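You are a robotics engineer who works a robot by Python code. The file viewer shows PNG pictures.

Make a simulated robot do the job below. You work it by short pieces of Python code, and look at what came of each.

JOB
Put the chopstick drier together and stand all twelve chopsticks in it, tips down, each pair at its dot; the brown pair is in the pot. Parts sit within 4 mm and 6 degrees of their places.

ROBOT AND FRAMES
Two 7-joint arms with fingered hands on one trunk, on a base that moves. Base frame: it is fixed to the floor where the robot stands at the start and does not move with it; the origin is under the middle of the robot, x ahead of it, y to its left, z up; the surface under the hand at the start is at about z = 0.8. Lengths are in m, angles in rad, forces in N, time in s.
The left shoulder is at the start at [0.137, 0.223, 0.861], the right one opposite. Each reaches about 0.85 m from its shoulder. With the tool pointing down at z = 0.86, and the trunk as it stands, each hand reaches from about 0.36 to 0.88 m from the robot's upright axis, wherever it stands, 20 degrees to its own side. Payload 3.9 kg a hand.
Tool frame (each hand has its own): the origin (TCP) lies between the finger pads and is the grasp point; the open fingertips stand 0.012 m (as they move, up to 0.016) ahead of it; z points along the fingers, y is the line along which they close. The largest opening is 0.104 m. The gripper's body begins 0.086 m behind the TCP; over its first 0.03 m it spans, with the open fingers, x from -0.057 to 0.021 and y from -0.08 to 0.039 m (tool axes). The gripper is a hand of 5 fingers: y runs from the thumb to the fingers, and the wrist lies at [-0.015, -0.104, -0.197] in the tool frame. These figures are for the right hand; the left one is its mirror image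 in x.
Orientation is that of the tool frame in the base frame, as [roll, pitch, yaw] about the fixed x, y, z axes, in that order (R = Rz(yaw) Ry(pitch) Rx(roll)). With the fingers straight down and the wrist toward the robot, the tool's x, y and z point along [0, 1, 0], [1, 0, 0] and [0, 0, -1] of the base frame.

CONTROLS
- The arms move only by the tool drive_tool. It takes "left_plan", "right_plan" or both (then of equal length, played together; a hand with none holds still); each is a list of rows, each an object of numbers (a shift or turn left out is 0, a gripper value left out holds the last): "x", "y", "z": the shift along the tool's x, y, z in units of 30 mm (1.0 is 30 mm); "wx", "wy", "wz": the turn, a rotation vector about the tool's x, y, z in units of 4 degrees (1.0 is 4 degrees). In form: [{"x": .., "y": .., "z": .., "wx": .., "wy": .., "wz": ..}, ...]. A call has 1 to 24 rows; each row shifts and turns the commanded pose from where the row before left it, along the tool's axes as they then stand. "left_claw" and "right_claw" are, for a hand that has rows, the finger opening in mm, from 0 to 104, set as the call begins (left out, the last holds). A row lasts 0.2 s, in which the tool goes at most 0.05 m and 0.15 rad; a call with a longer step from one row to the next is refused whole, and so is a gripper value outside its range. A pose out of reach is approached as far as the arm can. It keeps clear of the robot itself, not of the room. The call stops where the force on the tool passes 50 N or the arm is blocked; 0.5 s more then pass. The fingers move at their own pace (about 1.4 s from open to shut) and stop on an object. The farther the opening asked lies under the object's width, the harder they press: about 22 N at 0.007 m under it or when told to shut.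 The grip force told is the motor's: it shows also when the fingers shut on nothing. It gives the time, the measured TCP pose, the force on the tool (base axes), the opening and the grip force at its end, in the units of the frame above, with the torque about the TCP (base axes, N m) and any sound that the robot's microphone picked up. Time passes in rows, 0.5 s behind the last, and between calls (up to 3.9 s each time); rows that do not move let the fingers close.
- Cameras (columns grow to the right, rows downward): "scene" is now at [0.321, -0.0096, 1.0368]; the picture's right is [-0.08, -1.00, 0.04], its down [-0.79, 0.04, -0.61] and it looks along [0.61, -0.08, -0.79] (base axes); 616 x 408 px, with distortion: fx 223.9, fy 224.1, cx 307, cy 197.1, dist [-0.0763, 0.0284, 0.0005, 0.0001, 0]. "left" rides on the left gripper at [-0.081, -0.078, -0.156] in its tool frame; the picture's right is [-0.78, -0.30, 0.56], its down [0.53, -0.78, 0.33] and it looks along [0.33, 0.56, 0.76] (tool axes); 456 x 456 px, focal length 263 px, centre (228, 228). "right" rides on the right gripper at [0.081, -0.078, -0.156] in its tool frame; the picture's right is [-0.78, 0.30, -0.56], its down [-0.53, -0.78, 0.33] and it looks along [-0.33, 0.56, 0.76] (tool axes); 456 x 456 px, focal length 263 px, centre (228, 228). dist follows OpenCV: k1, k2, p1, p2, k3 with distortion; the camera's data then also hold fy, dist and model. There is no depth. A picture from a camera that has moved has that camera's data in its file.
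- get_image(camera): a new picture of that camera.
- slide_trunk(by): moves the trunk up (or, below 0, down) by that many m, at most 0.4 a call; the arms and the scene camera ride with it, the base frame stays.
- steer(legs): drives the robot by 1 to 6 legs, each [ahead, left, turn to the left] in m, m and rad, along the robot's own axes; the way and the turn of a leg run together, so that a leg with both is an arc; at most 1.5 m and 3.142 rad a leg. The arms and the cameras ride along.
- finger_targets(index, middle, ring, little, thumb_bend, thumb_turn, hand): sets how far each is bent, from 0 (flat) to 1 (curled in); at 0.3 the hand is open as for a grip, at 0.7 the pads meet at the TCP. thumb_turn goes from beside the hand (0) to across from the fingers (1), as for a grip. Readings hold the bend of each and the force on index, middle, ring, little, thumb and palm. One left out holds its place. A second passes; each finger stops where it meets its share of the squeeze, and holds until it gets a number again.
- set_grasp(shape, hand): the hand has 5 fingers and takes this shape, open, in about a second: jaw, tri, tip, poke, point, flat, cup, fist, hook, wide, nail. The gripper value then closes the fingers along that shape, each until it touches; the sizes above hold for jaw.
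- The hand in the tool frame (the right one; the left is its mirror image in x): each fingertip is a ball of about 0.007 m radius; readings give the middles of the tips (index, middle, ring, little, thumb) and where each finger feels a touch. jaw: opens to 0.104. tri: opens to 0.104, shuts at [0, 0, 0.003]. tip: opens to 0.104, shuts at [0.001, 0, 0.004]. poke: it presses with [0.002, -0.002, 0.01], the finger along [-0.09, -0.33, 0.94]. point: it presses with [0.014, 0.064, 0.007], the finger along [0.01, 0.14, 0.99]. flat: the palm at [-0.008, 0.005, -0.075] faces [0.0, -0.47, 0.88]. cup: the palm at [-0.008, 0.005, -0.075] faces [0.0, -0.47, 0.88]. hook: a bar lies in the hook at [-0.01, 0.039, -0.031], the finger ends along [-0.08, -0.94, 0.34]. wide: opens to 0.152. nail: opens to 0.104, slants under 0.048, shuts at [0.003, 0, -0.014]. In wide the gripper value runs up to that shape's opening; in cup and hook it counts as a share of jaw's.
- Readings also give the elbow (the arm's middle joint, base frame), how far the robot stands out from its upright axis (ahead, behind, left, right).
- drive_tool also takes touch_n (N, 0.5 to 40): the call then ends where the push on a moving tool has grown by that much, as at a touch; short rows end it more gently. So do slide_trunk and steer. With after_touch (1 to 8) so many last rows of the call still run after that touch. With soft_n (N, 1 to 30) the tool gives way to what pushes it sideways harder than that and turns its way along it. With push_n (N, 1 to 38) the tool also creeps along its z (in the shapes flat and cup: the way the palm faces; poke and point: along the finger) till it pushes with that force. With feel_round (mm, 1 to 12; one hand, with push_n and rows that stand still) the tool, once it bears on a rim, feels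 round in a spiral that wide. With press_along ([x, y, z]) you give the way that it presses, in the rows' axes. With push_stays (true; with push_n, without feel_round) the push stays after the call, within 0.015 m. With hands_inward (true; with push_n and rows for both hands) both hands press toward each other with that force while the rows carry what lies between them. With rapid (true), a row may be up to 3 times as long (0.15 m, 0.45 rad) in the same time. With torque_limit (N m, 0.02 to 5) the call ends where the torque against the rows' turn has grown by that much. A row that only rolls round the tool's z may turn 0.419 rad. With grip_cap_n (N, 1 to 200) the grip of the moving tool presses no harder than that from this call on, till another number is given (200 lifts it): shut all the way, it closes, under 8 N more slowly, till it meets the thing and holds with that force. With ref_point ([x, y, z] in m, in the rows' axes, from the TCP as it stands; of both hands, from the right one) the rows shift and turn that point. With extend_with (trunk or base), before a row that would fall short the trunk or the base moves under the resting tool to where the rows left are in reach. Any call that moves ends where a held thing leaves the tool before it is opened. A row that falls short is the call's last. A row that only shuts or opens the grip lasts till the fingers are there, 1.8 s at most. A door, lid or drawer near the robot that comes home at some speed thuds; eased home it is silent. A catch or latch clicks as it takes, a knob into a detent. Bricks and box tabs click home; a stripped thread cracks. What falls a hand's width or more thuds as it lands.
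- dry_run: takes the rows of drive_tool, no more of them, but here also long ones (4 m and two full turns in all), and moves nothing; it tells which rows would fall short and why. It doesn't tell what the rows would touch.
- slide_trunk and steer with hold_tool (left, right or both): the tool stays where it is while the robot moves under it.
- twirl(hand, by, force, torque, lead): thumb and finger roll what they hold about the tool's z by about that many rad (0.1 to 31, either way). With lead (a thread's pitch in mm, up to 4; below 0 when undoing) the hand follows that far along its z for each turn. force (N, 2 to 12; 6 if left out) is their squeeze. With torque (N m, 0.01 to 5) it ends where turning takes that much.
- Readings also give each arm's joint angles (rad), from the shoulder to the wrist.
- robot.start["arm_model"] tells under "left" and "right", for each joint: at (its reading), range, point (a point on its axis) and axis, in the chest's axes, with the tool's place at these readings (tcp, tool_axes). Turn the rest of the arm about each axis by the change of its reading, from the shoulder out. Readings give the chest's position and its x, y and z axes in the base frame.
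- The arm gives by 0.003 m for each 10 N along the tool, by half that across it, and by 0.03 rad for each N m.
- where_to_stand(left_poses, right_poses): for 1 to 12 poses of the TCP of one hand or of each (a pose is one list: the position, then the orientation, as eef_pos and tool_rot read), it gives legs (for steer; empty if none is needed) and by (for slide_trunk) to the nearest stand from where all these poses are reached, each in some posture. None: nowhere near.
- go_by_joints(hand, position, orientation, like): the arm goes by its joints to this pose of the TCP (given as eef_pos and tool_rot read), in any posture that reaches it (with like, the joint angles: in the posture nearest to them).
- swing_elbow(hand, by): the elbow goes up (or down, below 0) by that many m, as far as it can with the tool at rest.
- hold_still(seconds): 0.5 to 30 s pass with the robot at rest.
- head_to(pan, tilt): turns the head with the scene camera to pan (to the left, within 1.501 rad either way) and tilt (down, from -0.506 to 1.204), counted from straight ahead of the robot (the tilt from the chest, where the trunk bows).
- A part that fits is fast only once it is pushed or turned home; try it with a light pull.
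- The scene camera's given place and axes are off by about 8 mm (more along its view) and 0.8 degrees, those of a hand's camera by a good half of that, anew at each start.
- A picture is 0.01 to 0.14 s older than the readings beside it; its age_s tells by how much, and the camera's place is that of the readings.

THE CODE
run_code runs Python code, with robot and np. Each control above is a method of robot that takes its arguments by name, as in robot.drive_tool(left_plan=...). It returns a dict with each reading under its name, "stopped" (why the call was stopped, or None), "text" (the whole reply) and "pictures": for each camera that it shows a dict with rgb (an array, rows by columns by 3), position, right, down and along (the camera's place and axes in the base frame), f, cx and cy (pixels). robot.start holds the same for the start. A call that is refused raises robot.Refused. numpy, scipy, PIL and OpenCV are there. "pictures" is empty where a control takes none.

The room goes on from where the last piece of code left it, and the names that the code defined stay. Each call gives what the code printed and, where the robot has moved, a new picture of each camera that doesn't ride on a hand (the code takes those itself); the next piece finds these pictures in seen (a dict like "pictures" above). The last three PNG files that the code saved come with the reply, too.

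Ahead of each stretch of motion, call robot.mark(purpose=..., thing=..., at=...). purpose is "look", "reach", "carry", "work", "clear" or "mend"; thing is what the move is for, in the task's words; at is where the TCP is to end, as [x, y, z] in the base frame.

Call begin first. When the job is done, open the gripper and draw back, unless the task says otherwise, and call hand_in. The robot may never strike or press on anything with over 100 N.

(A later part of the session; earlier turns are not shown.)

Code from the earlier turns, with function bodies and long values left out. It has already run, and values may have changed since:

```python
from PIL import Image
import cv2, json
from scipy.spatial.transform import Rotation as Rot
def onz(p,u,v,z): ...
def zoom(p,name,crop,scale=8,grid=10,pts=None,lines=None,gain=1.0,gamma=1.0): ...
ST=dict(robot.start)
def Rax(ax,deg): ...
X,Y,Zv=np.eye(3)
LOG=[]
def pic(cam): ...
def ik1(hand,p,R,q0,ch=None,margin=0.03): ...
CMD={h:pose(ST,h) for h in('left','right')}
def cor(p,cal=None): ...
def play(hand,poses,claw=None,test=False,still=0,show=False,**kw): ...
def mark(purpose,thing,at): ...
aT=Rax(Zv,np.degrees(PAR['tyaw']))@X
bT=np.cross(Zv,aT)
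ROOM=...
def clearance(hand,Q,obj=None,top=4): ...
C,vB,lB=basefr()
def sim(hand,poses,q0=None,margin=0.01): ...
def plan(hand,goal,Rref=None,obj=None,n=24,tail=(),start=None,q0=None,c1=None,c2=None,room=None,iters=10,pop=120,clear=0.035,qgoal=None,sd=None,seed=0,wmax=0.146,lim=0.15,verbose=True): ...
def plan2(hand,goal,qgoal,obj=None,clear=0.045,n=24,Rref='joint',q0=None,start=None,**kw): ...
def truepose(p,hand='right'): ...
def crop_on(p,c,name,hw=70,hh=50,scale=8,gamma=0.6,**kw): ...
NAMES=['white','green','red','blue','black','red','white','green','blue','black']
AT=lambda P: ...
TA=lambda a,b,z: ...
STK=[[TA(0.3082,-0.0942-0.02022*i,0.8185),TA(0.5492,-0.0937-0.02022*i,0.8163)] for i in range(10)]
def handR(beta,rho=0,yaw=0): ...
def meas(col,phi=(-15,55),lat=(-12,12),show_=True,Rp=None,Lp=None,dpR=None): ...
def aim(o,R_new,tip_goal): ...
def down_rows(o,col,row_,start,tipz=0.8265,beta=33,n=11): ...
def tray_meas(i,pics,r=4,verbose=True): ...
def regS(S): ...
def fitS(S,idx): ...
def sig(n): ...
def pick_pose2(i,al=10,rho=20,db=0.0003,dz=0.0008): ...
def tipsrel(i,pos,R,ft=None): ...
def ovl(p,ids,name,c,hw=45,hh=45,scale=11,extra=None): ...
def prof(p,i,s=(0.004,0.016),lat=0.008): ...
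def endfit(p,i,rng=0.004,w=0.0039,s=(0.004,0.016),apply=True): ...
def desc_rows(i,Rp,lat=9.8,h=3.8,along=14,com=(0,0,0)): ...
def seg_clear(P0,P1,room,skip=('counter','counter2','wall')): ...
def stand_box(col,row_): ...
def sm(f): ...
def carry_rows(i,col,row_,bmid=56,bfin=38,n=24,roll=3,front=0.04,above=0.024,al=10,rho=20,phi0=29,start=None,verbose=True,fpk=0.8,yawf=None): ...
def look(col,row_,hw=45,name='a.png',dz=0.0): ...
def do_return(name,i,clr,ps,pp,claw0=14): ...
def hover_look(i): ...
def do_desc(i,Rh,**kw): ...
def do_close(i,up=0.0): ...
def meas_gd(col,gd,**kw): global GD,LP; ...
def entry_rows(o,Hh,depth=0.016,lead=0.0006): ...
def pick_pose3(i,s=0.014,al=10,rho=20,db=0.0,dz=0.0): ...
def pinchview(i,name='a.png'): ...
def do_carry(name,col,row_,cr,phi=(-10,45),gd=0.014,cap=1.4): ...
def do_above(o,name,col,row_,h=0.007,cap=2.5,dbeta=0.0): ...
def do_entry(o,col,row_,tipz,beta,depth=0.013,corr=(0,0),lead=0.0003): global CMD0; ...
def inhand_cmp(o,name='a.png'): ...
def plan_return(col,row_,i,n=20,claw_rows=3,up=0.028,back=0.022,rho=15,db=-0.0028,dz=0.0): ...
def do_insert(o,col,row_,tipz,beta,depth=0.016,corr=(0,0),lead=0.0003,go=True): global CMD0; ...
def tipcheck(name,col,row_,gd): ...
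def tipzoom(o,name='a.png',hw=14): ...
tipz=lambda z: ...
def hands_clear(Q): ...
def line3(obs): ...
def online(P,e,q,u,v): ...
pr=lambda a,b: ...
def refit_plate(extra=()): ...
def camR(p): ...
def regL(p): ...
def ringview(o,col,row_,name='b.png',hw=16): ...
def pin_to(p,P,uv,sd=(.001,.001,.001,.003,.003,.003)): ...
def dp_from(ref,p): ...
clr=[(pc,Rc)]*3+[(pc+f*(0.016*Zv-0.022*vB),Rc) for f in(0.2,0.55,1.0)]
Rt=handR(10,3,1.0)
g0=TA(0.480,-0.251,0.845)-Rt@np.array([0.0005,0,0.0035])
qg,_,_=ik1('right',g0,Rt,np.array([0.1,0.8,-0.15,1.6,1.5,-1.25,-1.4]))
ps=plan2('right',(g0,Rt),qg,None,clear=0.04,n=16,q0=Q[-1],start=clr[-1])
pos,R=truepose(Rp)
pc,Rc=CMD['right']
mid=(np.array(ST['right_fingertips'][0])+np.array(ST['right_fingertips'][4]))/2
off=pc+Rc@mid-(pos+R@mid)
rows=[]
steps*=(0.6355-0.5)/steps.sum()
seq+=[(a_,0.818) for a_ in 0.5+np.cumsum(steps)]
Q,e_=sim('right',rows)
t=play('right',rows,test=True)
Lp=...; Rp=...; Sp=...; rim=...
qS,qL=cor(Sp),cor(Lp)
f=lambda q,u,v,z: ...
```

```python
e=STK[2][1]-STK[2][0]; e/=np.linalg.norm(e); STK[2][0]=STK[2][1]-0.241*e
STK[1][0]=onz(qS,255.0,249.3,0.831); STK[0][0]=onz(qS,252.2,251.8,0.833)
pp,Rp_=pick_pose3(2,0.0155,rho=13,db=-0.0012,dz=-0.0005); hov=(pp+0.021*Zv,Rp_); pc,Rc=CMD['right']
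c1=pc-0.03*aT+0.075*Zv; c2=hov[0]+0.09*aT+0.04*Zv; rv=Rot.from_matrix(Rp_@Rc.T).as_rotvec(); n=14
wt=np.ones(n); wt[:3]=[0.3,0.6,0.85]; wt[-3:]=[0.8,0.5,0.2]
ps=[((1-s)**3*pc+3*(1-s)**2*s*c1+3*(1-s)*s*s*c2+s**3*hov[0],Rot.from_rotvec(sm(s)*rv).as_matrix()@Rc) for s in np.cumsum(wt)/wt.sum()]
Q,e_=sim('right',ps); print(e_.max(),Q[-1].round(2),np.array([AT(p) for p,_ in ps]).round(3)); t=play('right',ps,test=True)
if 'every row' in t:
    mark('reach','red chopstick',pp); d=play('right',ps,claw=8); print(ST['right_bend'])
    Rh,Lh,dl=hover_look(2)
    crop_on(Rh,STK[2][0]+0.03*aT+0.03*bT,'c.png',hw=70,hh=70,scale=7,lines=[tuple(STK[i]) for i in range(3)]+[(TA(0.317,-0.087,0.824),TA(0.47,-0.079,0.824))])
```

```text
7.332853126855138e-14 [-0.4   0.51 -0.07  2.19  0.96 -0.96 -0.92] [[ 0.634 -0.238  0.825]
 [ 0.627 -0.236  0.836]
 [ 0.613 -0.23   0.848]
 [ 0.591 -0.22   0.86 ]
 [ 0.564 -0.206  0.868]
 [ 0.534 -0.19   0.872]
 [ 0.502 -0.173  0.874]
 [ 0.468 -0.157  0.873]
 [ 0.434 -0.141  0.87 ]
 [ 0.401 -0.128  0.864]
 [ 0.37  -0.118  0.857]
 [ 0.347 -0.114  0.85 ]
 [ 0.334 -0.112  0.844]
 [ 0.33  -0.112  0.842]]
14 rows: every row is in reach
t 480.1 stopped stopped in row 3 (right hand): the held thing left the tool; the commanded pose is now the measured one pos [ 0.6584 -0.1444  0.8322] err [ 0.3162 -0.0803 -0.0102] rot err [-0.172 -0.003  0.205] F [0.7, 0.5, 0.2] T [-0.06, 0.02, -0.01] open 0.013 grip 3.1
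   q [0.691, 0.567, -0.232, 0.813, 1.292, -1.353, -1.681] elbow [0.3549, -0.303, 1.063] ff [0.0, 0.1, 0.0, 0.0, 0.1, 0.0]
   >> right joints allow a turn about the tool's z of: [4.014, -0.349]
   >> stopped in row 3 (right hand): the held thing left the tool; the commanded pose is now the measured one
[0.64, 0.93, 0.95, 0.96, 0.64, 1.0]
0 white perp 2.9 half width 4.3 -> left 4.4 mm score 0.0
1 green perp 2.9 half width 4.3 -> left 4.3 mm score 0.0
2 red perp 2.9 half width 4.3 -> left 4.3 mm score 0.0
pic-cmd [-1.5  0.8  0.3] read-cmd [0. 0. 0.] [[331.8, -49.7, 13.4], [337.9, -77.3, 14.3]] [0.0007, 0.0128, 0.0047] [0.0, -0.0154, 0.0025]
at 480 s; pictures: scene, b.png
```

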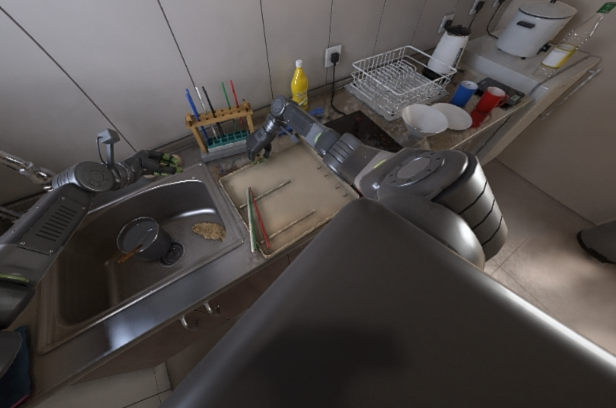

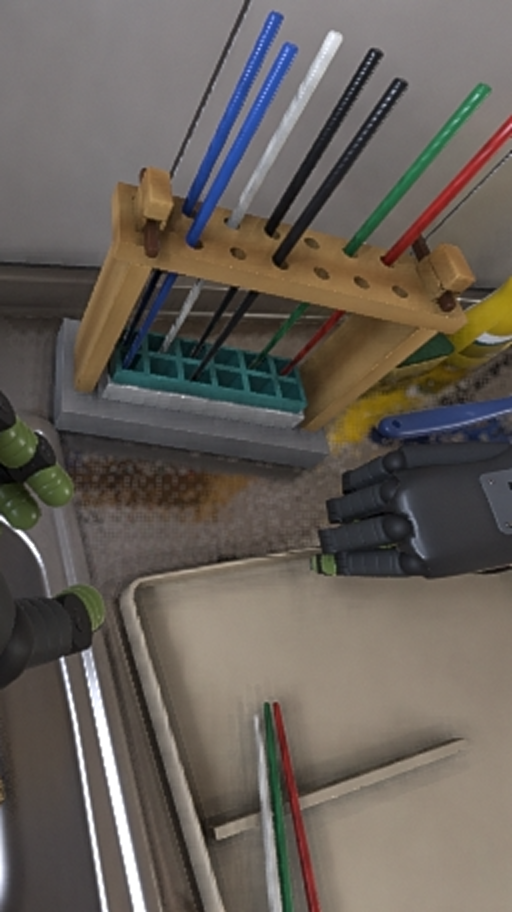

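```python
pp,Rp_=pick_pose3(2,0.0155,rho=8,db=-0.003,dz=-0.0005); hov=(pp+0.021*Zv,Rp_); pc,Rc=CMD['right']
c1=pc-0.05*aT+0.055*Zv; c2=hov[0]+0.09*aT+0.04*Zv; rv=Rot.from_matrix(Rp_@Rc.T).as_rotvec(); n=13
wt=np.ones(n); wt[:3]=[0.4,0.7,0.9]; wt[-3:]=[0.8,0.5,0.2]
ps=[((1-s)**3*pc+3*(1-s)**2*s*c1+3*(1-s)*s*s*c2+s**3*hov[0],Rot.from_rotvec(sm(s)*rv).as_matrix()@Rc) for s in np.cumsum(wt)/wt.sum()]
t=play('right',ps,test=True)
if 'every row' in t:
    mark('reach','red chopstick',pp); d=play('right',ps,claw=14); print(ST['right_bend'])
    Rh,Lh,dl=hover_look(2)
    crop_on(Rh,STK[2][0]+0.03*aT+0.03*bT,'c.png',hw=70,hh=70,scale=7,lines=[tuple(STK[i]) for i in range(3)]+[(TA(0.317,-0.087,0.824),TA(0.47,-0.079,0.824))])
```

```text
13 rows: every row is in reach
t 483.9 stopped None pos [ 0.3411 -0.066   0.84  ] err [-0.001  -0.0004 -0.0024] rot err [-0.006  0.002  0.004] F [0.0, -0.6, -0.5] T [-0.01, 0.01, 0.0] open 0.013 grip 0.0
   q [-0.349, 0.531, -0.133, 2.211, 0.845, -1.035, -0.808] elbow [0.1069, -0.4106, 0.9901] ff [0.0, 0.1, 0.1, 0.1, 0.0, 0.0]
   >> right joints allow a turn about the tool's z of: [0.873, -4.363]
[0.64, 0.93, 0.95, 0.96, 0.65, 1.0]
0 white perp 0.1 half width 4.3 -> left 0.2 mm score 4.8
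1 green perp 2.5 half width 4.3 -> left 3.8 mm score 3.8
2 red perp -0.5 half width 3.5 -> left -0.6 mm score 4.3
pic-cmd [-0.8 -0.4 -2.1] read-cmd [-1.  -0.4 -2.4] [[14.9, 10.6, 19.8], [15.3, -18.9, 17.4]] [0.0005, 0.0142, 0.004] [0.0, -0.0154, 0.0025]
at 484 s; pictures: scene, a.png, b.png, c.png
```

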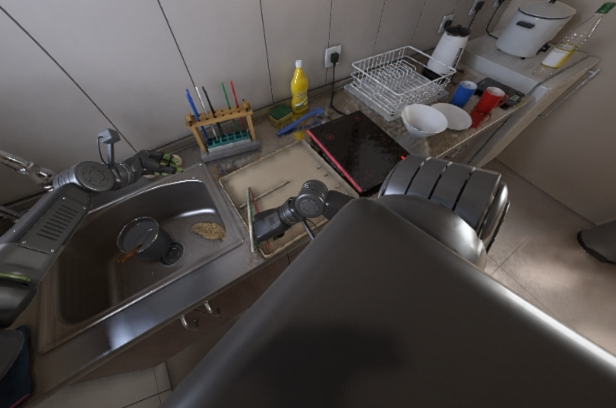

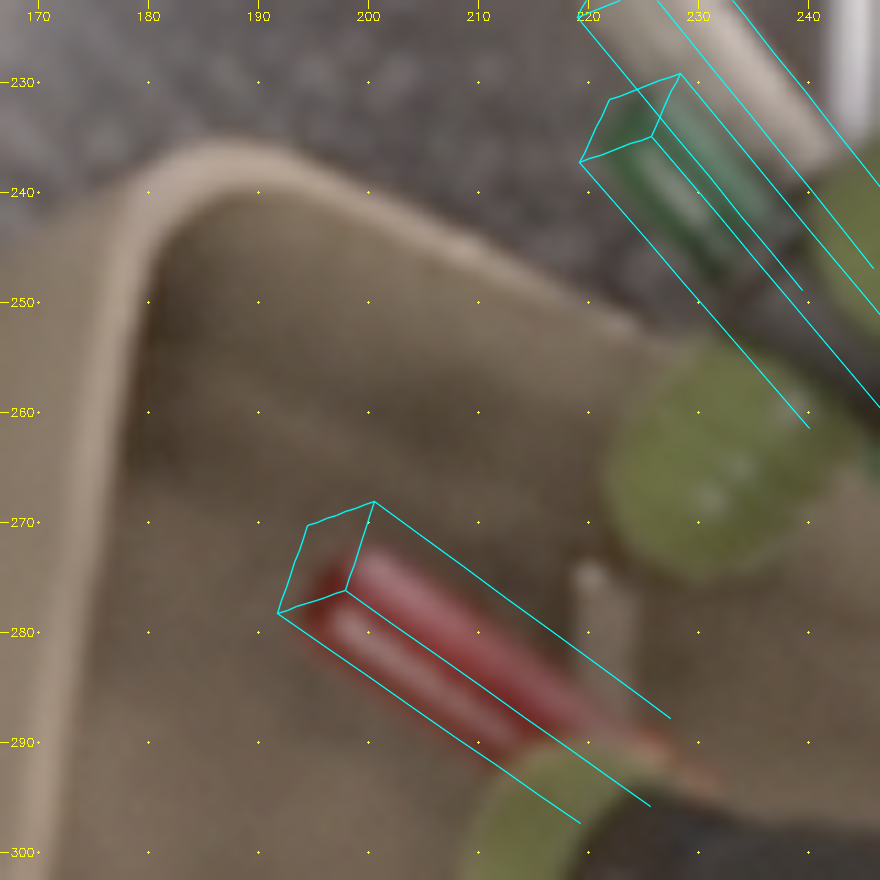

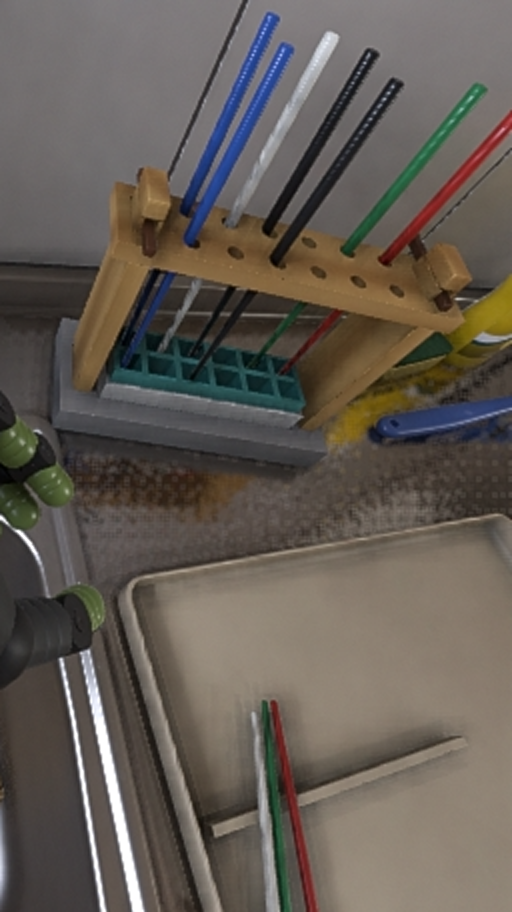

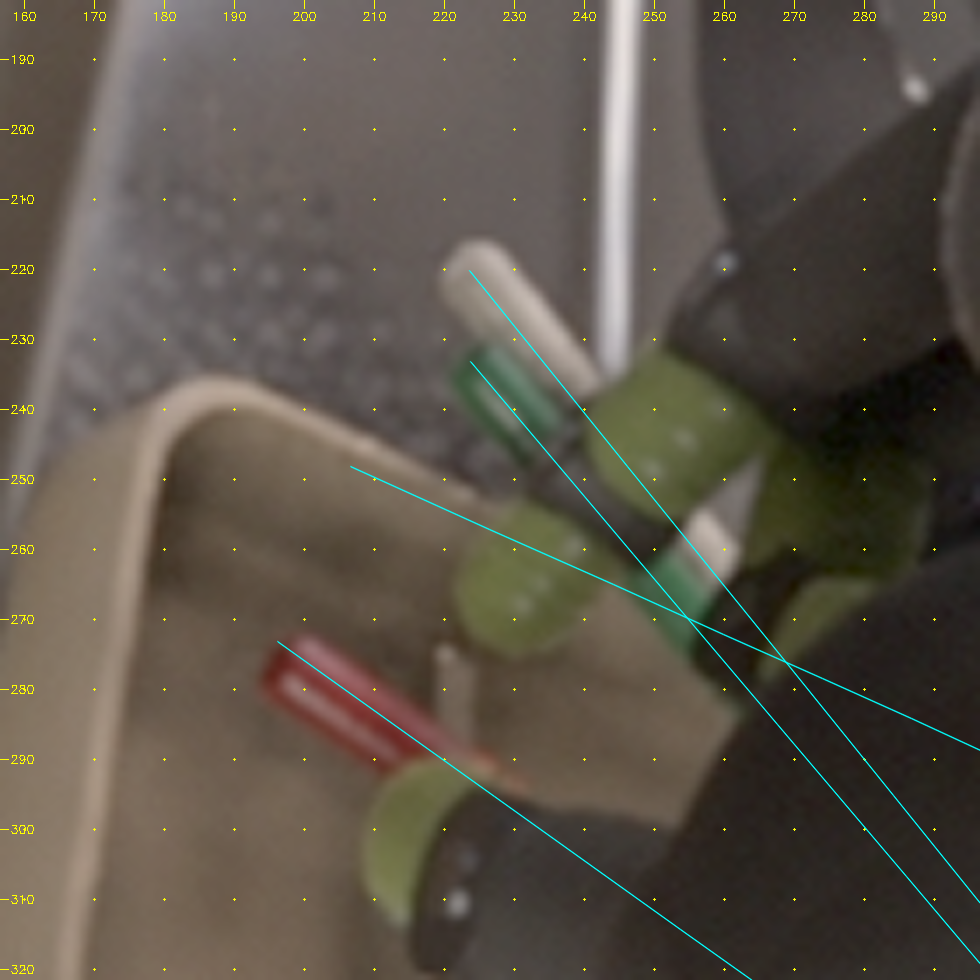

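```python
Rd,Ld=do_desc(2,Rh,lat=10.5,h=1.3,along=14,com=(-2.5,1.3,0.2))
T_=TA(0.345,-0.097,0.815),TA(0.348,-0.2,0.815)
crop_on(Rd,STK[2][0]+0.015*aT+0.01*bT,'c.png',hw=45,hh=45,scale=10,lines=[T_]);
```

```text
shift [  1.6  -1.4 -18.7] thumb then [ 14.4 -19.   -1.1]
t 485.3 stopped None pos [ 0.3432 -0.0679  0.8224] err [-0.0003 -0.0008 -0.0013] rot err [-0.006  0.003  0.004] F [-0.1, 0.7, 0.1] T [-0.01, 0.02, 0.02] open 0.013 grip 0.1
   q [-0.358, 0.511, -0.134, 2.155, 0.857, -1.0, -0.867] elbow [0.1, -0.4079, 0.99] ff [0.0, 0.0, 0.1, 0.0, 0.0, 0.0]
   >> right joints allow a turn about the tool's z of: [0.873, -4.363]
[[15.5, 9.2, 2.1], [15.9, -20.4, -0.3]] None
at 485 s; pictures: scene, a.png, b.png, c.png
```

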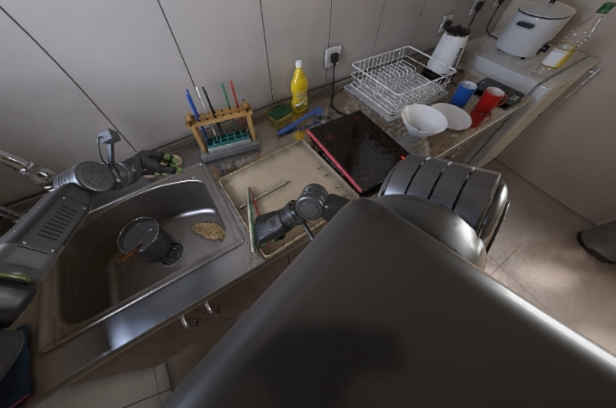

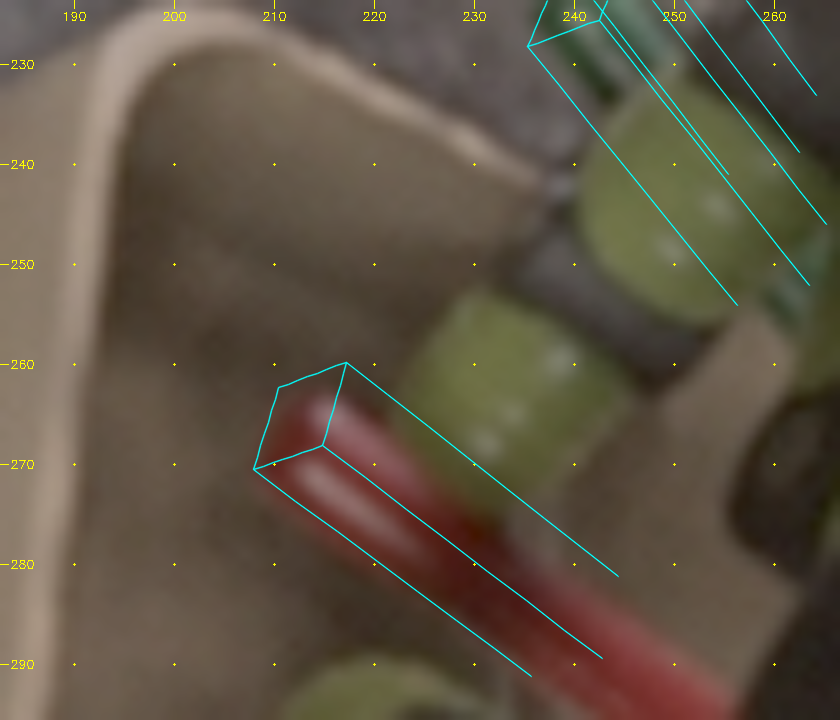

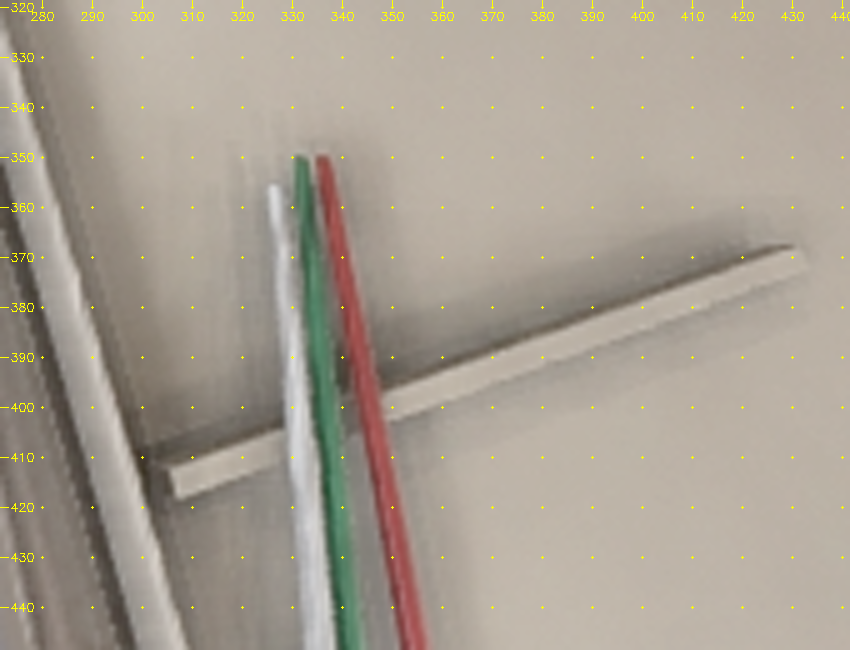

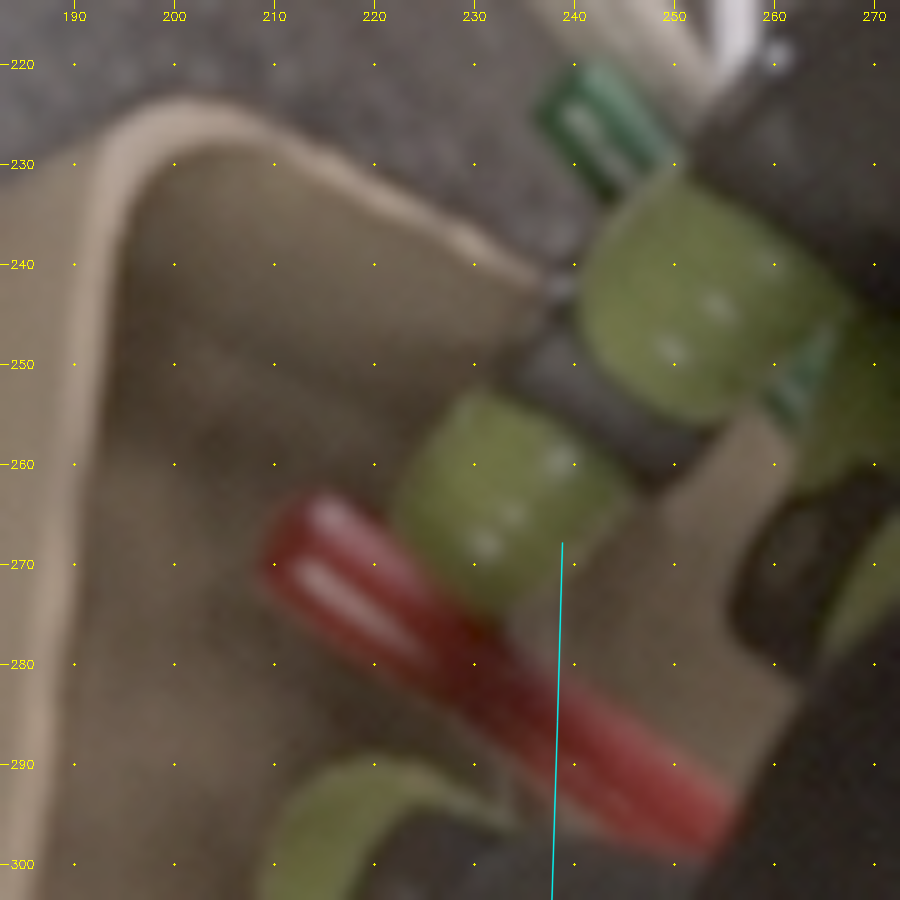

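```python
import inspect
pc,Rc=CMD['right']
mark('reach','red chopstick',pc-0.0008*Zv)
d=play('right',[(pc-0.0008*Zv,Rc)],claw=0,still=5,grip_cap_n=3)
print(ST['right_bend'])
pinchview(2)
Lp=pic('left'); Image.fromarray(cv2.resize(Lp['rgb'],None,fx=2,fy=2,interpolation=cv2.INTER_CUBIC)).save('b.png')
```

```text
t 487.1 stopped None pos [ 0.3447 -0.0673  0.8198] err [ 0.0012 -0.0002 -0.0031] rot err [-0.006  0.002  0.004] F [0.2, 1.4, 0.4] T [-0.01, -0.03, 0.02] open 0.004 grip 2.9
   q [-0.354, 0.51, -0.138, 2.15, 0.855, -0.998, -0.867] elbow [0.1034, -0.4079, 0.9888] ff [2.4, 0.0, 0.1, 0.0, 2.4, 0.0]
   >> right joints allow a turn about the tool's z of: [0.873, -4.363]
[0.68, 0.96, 0.99, 0.99, 0.68, 1.0]
[0.0009 0.0092 0.0044] [-0.0004 -0.0105  0.0032] [[16.2, 4.6, -0.1], [17.3, -15.2, -1.3]] [[0.0012, 0.0035, 0.0033], None, None, None, [0.0002, -0.0046, 0.0046]]
at 487 s; pictures: scene, a.png, b.png
```

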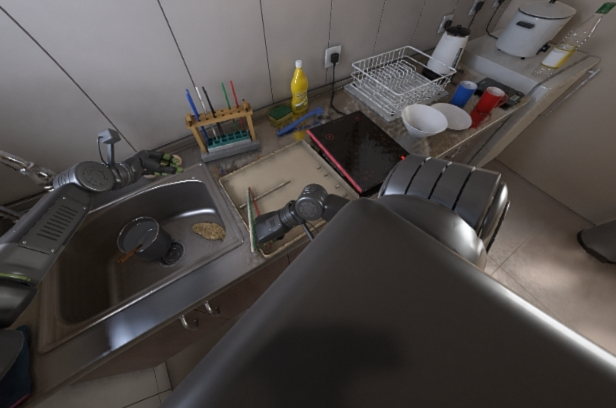

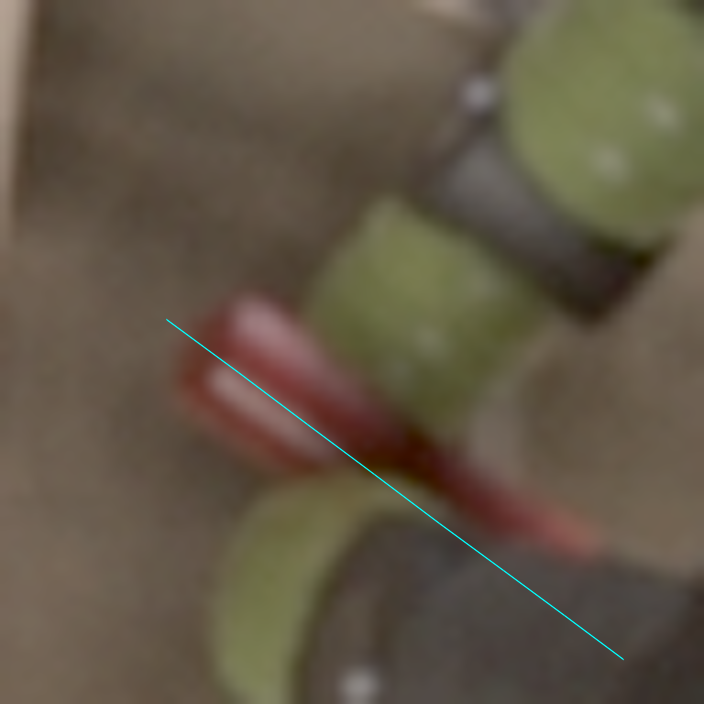

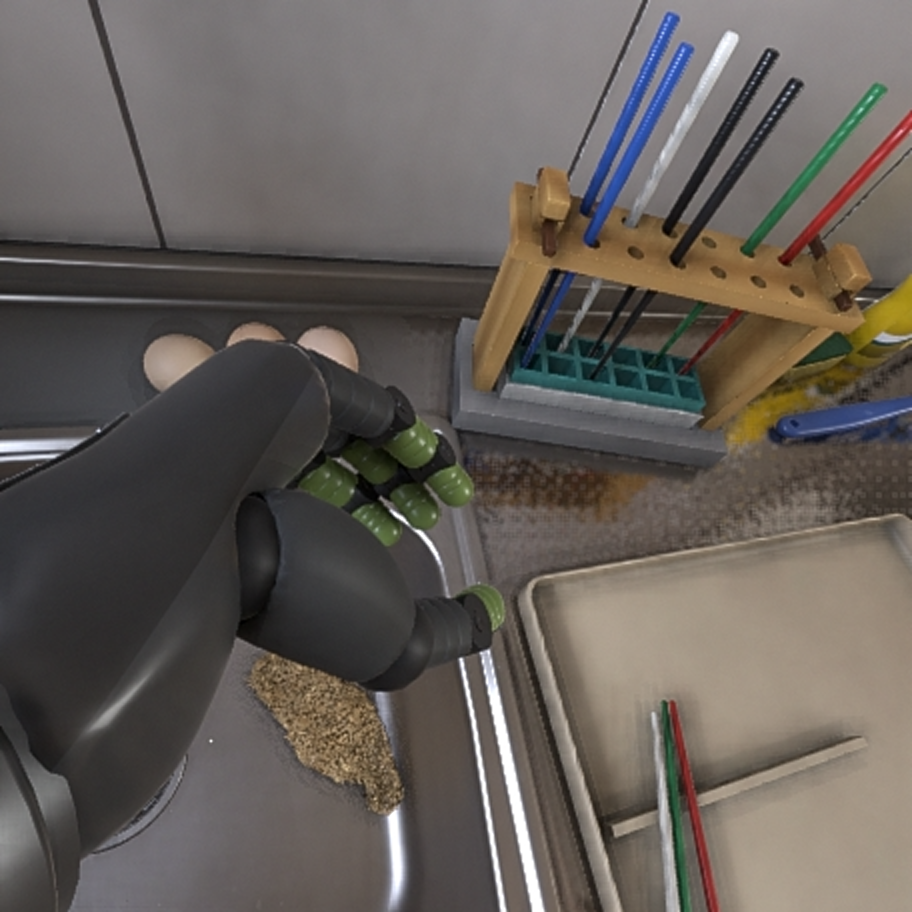

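```python
print(STK[2], AT(STK[2][0]), AT(STK[2][1]))
cr=carry_rows(2,5,-1,bmid=54,bfin=33,phi0=35,front=0.022,above=0.026,rho=8)
print(play('right',cr,test=True))
for p,R in cr: print(p.round(3),end=' ')
```

```text
[array([ 0.3267, -0.0611,  0.8185]), array([ 0.5672, -0.0756,  0.816 ])] [ 0.3146 -0.1072  0.8185] [ 0.5506 -0.1559  0.816 ]
phimax 22 end phi 1 tip K [-86.4 -69.4  25.4] min clear (0.06021271172707744, 'pegR')
phimax 32 end phi 11 tip K [-47.1 -69.6  29.4] min clear (0.03027036981445783, 'postR')
phimax 42 end phi 21 tip K [ -9.  -70.1  40.2] min clear (0.01572698157081973, 's5b')
phimax 55 end phi 34 tip K [ 36.6 -71.3  63.7] min clear (-0.007175713781677255, 's5b')
err 0.0000 margin 0.13 dq 0.18 dw 0.109 dp 0.031 q end [ 1.11  0.66 -0.21  1.38  1.04 -1.57 -1.05] j6 max -1.00 beta [10, 10, 10, 10, 10, 11, 12, 16, 20, 24, 29, 35, 40, 44, 48, 51, 53, 54, 50, 44, 38, 34, 33, 33]
24 rows: every row is in reach
every row is in reach
[ 0.344 -0.067  0.825] [ 0.344 -0.067  0.831] [ 0.346 -0.067  0.843] [ 0.349 -0.067  0.862] [ 0.356 -0.067  0.885] [ 0.369 -0.068  0.914] [ 0.385 -0.068  0.94 ] [ 0.404 -0.069  0.964] [ 0.427 -0.07   0.985] [ 0.448 -0.071  1.007] [ 0.464 -0.073  1.033] [ 0.479 -0.075  1.06 ] [ 0.496 -0.079  1.086] [ 0.514 -0.083  1.111] [ 0.533 -0.088  1.134] [ 0.554 -0.093  1.156] [ 0.578 -0.098  1.175] [ 0.605 -0.103  1.19 ] [ 0.633 -0.109  1.202] [ 0.658 -0.113  1.209] [ 0.68  -0.116  1.213] [ 0.697 -0.118  1.214] [ 0.708 -0.12   1.215] [ 0.711 -0.12   1.215]
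at 487 s; pictures: scene
```

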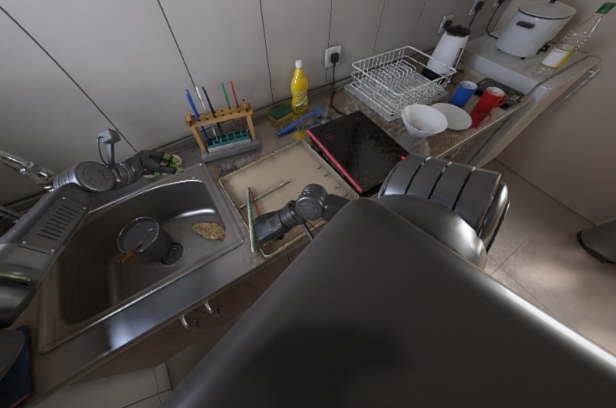

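```python
cr=carry_rows(2,5,-1,bmid=54,bfin=33,phi0=35,front=0.03,above=0.026,rho=8)
o=do_carry('red',5,-1,cr,gd=0.016,cap=1.4)
```

```text
phimax 22 end phi 1 tip K [-94.4 -69.4  25.4] min clear (0.06732035587258933, 'pegR')
phimax 32 end phi 11 tip K [-55.1 -69.6  29.4] min clear (0.0361538052860087, 'postR')
phimax 42 end phi 21 tip K [-17.  -70.1  40.2] min clear (0.023726881781540553, 's5b')
phimax 55 end phi 34 tip K [ 28.6 -71.3  63.8] min clear (-0.007779333605392515, 's5b')
err 0.0000 margin 0.12 dq 0.18 dw 0.109 dp 0.031 q end [ 1.1   0.67 -0.2   1.42  1.05 -1.58 -1.03] j6 max -1.00 beta [10, 10, 10, 10, 10, 11, 12, 16, 20, 24, 29, 35, 40, 44, 48, 51, 53, 54, 50, 44, 38, 34, 33, 33]
t 493.0 stopped None pos [ 0.7009 -0.1172  1.215 ] err [-0.0025  0.0021  0.0002] rot err [ 0.    -0.006 -0.001] F [-0.4, 0.2, -0.4] T [-0.05, 0.02, 0.02] open 0.0007 grip 1.3
   q [1.091, 0.679, -0.195, 1.459, 1.052, -1.59, -1.005] elbow [0.408, -0.3162, 1.1603] ff [1.2, 0.0, 0.0, 0.0, 1.2, 0.0]
   >> right joints allow a turn about the tool's z of: [4.538, -2.269]
[0.0004, 0.0073, 0.0043] [-0.0001, -0.0088, 0.0028] [[0.0005, 0.0031, 0.0038], None, None, None, [-0.0004, -0.0032, 0.0036]]
tip K [-101.2  -55.1   21.4] phi 0.0 lat 2.4 gd 13.9 ih tip [125.5  -3.  193. ] scores 147.0 6.0 ends [('r', 2.4)] res 0.8 dpR [ 1.   0.8  0.7  1.4 -3.   3.1]
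hole K [-13.9 -70.4]
at 493 s; pictures: scene, a.png, b.png
```

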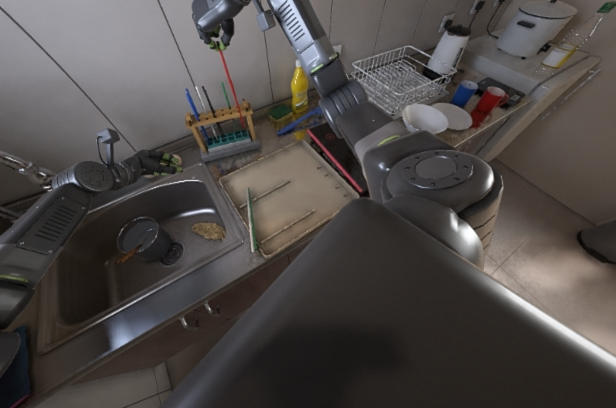

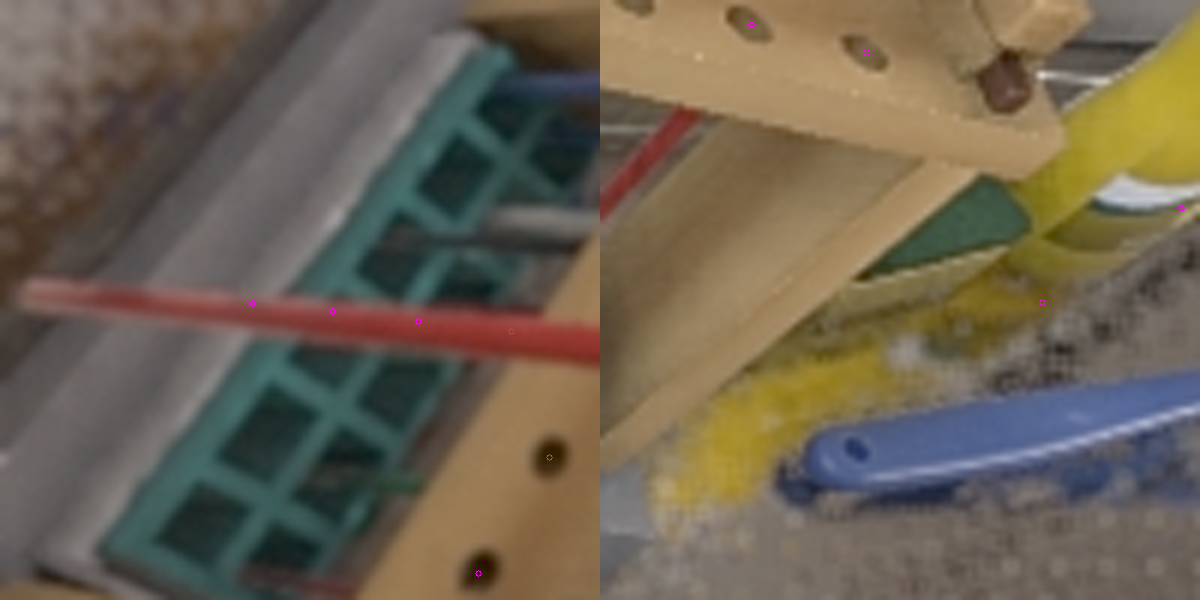

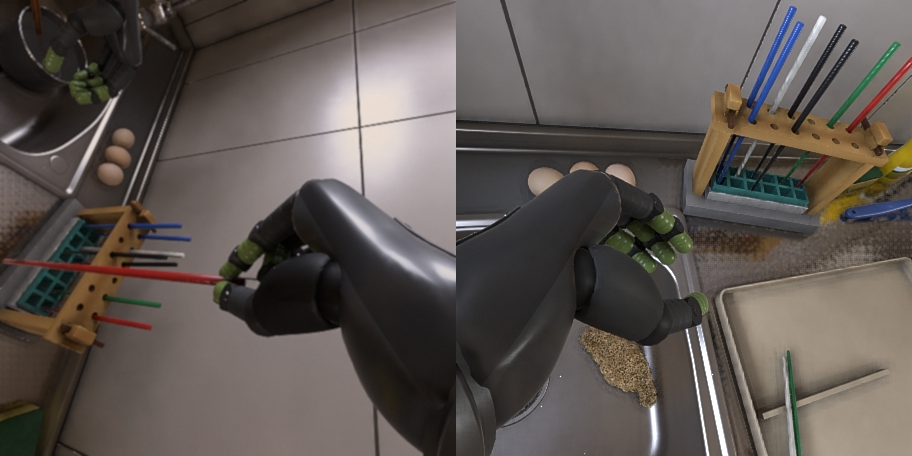

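```python
Rp=o['Rp']
zoom(cor(Rp),'a.png',(190,240,290,320),10,grid=0,gamma=0.55)
S=seen['scene']; Image.fromarray(cv2.resize(S['rgb'][0:170,150:300],None,fx=6,fy=6,interpolation=cv2.INTER_CUBIC)).save('b.png')
for L in LOG[-40:]:
    if 'right_opening' in L: print(L['time'],L['right_opening'],L['right_finger forces'],L.get('right_touch'))
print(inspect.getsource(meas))
```

```text
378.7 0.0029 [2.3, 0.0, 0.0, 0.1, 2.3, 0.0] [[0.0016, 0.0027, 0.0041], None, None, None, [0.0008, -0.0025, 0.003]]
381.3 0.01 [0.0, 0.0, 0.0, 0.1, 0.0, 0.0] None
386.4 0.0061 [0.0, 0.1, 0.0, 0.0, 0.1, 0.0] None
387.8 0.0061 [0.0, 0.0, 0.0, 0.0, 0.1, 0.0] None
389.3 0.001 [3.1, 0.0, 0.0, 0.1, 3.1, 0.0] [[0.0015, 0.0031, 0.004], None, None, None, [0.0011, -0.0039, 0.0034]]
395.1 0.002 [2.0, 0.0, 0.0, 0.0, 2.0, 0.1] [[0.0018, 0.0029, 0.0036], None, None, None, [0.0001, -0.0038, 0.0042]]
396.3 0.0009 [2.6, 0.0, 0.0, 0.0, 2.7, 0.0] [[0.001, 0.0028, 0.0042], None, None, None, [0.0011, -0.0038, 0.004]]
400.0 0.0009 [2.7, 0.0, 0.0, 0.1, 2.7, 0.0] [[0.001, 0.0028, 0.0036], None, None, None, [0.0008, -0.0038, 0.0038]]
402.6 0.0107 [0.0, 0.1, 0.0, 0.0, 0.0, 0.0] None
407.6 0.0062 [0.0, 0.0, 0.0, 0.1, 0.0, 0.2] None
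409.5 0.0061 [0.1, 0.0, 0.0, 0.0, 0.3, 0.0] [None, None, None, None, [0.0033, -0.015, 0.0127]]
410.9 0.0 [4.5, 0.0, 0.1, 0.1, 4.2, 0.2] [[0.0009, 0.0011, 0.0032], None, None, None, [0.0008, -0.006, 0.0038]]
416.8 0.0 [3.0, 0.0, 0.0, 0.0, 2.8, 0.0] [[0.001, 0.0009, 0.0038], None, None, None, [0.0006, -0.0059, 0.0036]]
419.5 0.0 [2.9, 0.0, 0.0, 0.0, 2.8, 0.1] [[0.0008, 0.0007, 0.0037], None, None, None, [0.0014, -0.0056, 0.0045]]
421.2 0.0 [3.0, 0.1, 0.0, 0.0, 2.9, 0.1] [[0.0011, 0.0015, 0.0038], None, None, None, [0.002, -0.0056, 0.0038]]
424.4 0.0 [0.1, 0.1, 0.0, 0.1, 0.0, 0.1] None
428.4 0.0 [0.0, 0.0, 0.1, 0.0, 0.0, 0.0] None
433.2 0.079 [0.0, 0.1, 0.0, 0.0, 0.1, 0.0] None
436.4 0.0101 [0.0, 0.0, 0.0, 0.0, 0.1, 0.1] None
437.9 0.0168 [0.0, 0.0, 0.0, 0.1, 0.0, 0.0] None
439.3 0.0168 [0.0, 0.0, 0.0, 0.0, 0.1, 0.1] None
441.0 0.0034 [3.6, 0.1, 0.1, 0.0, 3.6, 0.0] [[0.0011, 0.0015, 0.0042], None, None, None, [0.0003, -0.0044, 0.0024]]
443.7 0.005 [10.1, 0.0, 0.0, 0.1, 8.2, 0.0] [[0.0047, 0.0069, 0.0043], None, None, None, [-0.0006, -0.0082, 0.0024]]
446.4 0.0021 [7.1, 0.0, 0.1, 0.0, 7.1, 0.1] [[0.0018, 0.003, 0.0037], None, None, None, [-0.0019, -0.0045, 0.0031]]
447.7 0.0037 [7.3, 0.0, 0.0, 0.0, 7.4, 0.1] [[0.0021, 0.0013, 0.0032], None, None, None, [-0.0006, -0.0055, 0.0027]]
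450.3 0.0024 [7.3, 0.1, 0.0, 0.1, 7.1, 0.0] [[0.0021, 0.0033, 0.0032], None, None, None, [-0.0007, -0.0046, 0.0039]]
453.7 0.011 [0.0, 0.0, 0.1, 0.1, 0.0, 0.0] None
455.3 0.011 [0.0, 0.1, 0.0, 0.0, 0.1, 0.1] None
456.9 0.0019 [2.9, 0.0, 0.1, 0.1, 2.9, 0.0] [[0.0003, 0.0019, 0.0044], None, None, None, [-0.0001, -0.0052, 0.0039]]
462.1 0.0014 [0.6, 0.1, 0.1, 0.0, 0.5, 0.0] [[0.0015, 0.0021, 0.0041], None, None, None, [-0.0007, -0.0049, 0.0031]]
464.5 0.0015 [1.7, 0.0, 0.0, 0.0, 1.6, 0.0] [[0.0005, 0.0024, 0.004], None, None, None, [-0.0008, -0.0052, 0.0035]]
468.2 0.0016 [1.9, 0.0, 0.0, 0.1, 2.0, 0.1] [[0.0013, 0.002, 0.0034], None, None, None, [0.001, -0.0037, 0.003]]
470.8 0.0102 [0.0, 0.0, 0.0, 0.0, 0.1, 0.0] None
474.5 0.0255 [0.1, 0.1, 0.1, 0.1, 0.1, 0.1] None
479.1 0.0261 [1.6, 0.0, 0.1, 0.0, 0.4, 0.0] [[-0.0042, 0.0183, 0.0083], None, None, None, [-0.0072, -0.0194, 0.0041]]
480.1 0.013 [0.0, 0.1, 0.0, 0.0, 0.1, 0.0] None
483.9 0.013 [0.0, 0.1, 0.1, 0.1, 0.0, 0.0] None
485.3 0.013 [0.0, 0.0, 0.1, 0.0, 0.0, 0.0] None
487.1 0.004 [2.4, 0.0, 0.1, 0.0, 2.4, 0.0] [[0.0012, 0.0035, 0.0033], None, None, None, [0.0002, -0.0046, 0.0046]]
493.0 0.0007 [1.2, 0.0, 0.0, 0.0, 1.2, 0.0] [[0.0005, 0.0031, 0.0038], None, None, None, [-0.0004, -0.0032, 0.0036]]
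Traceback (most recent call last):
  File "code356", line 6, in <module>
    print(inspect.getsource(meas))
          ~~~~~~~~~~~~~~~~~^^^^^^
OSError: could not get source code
at 493 s; pictures: a.png, b.png
```

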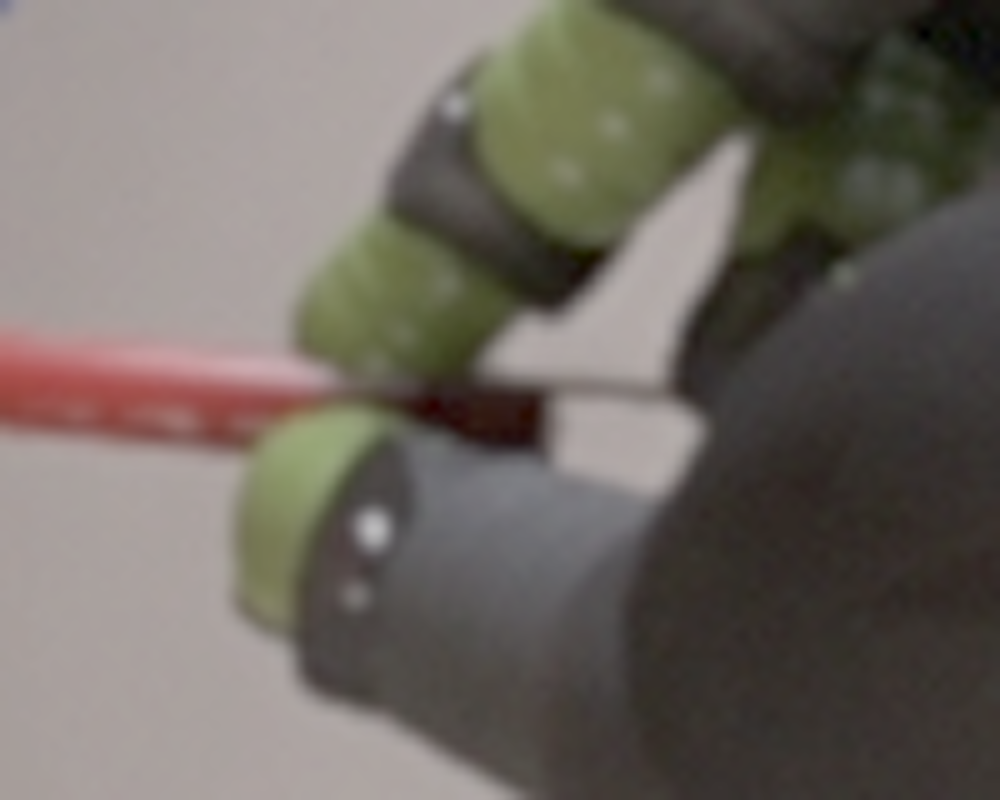

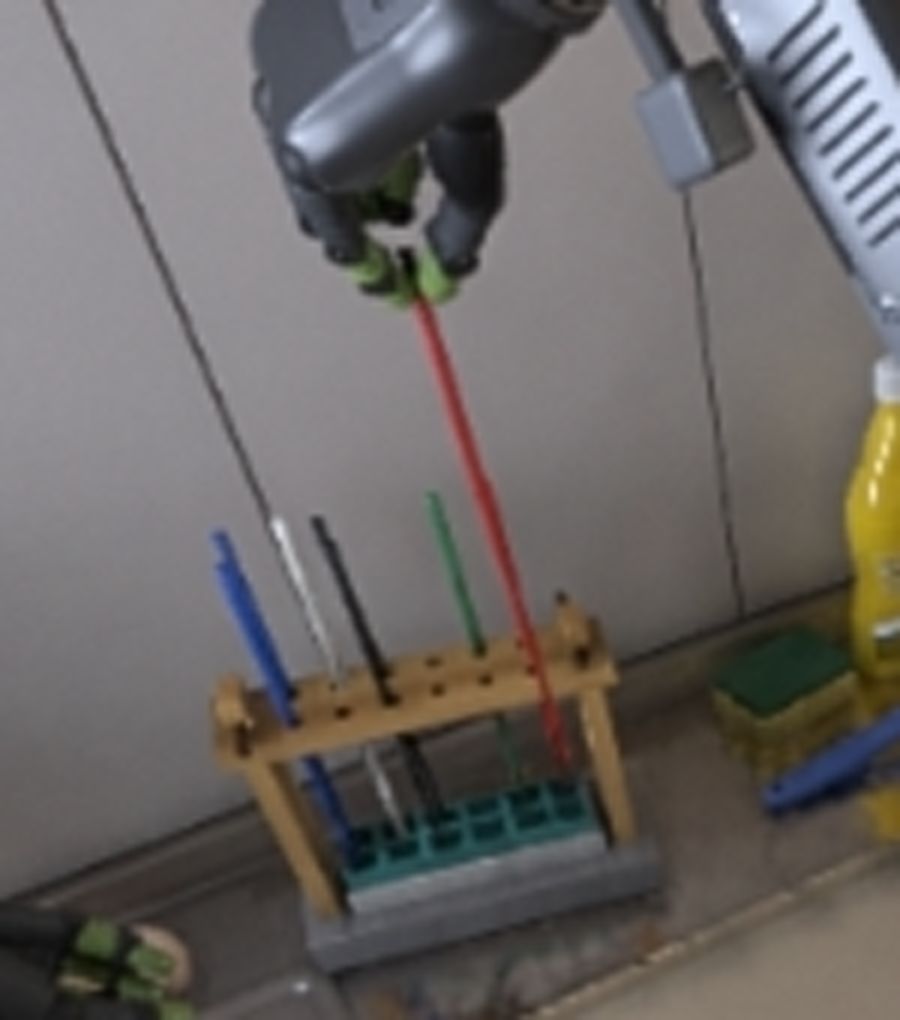

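```python
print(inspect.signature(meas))
o=meas_gd('red',0.016,phi=(-20,2))
print({k:(v.round(4) if hasattr(v,'round') else v) for k,v in o.items() if k not in('Rp','Lp')})
Rp=o['Rp']; zoom(cor(Rp),'b.png',(0,240,60,290),14,grid=0,gamma=0.7)
```

```text
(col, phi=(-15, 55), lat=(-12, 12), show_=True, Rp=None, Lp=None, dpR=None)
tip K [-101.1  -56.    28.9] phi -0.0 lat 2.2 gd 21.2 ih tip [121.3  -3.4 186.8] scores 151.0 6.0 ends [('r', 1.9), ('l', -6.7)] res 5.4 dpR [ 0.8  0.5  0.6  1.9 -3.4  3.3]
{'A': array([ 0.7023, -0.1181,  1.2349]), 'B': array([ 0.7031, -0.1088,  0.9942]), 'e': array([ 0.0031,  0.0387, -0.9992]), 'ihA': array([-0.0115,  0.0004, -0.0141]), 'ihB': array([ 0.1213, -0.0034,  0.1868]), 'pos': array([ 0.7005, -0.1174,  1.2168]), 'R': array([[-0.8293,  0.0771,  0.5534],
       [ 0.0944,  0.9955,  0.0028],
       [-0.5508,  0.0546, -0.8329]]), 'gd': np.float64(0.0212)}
at 493 s; pictures: a.png, b.png
```

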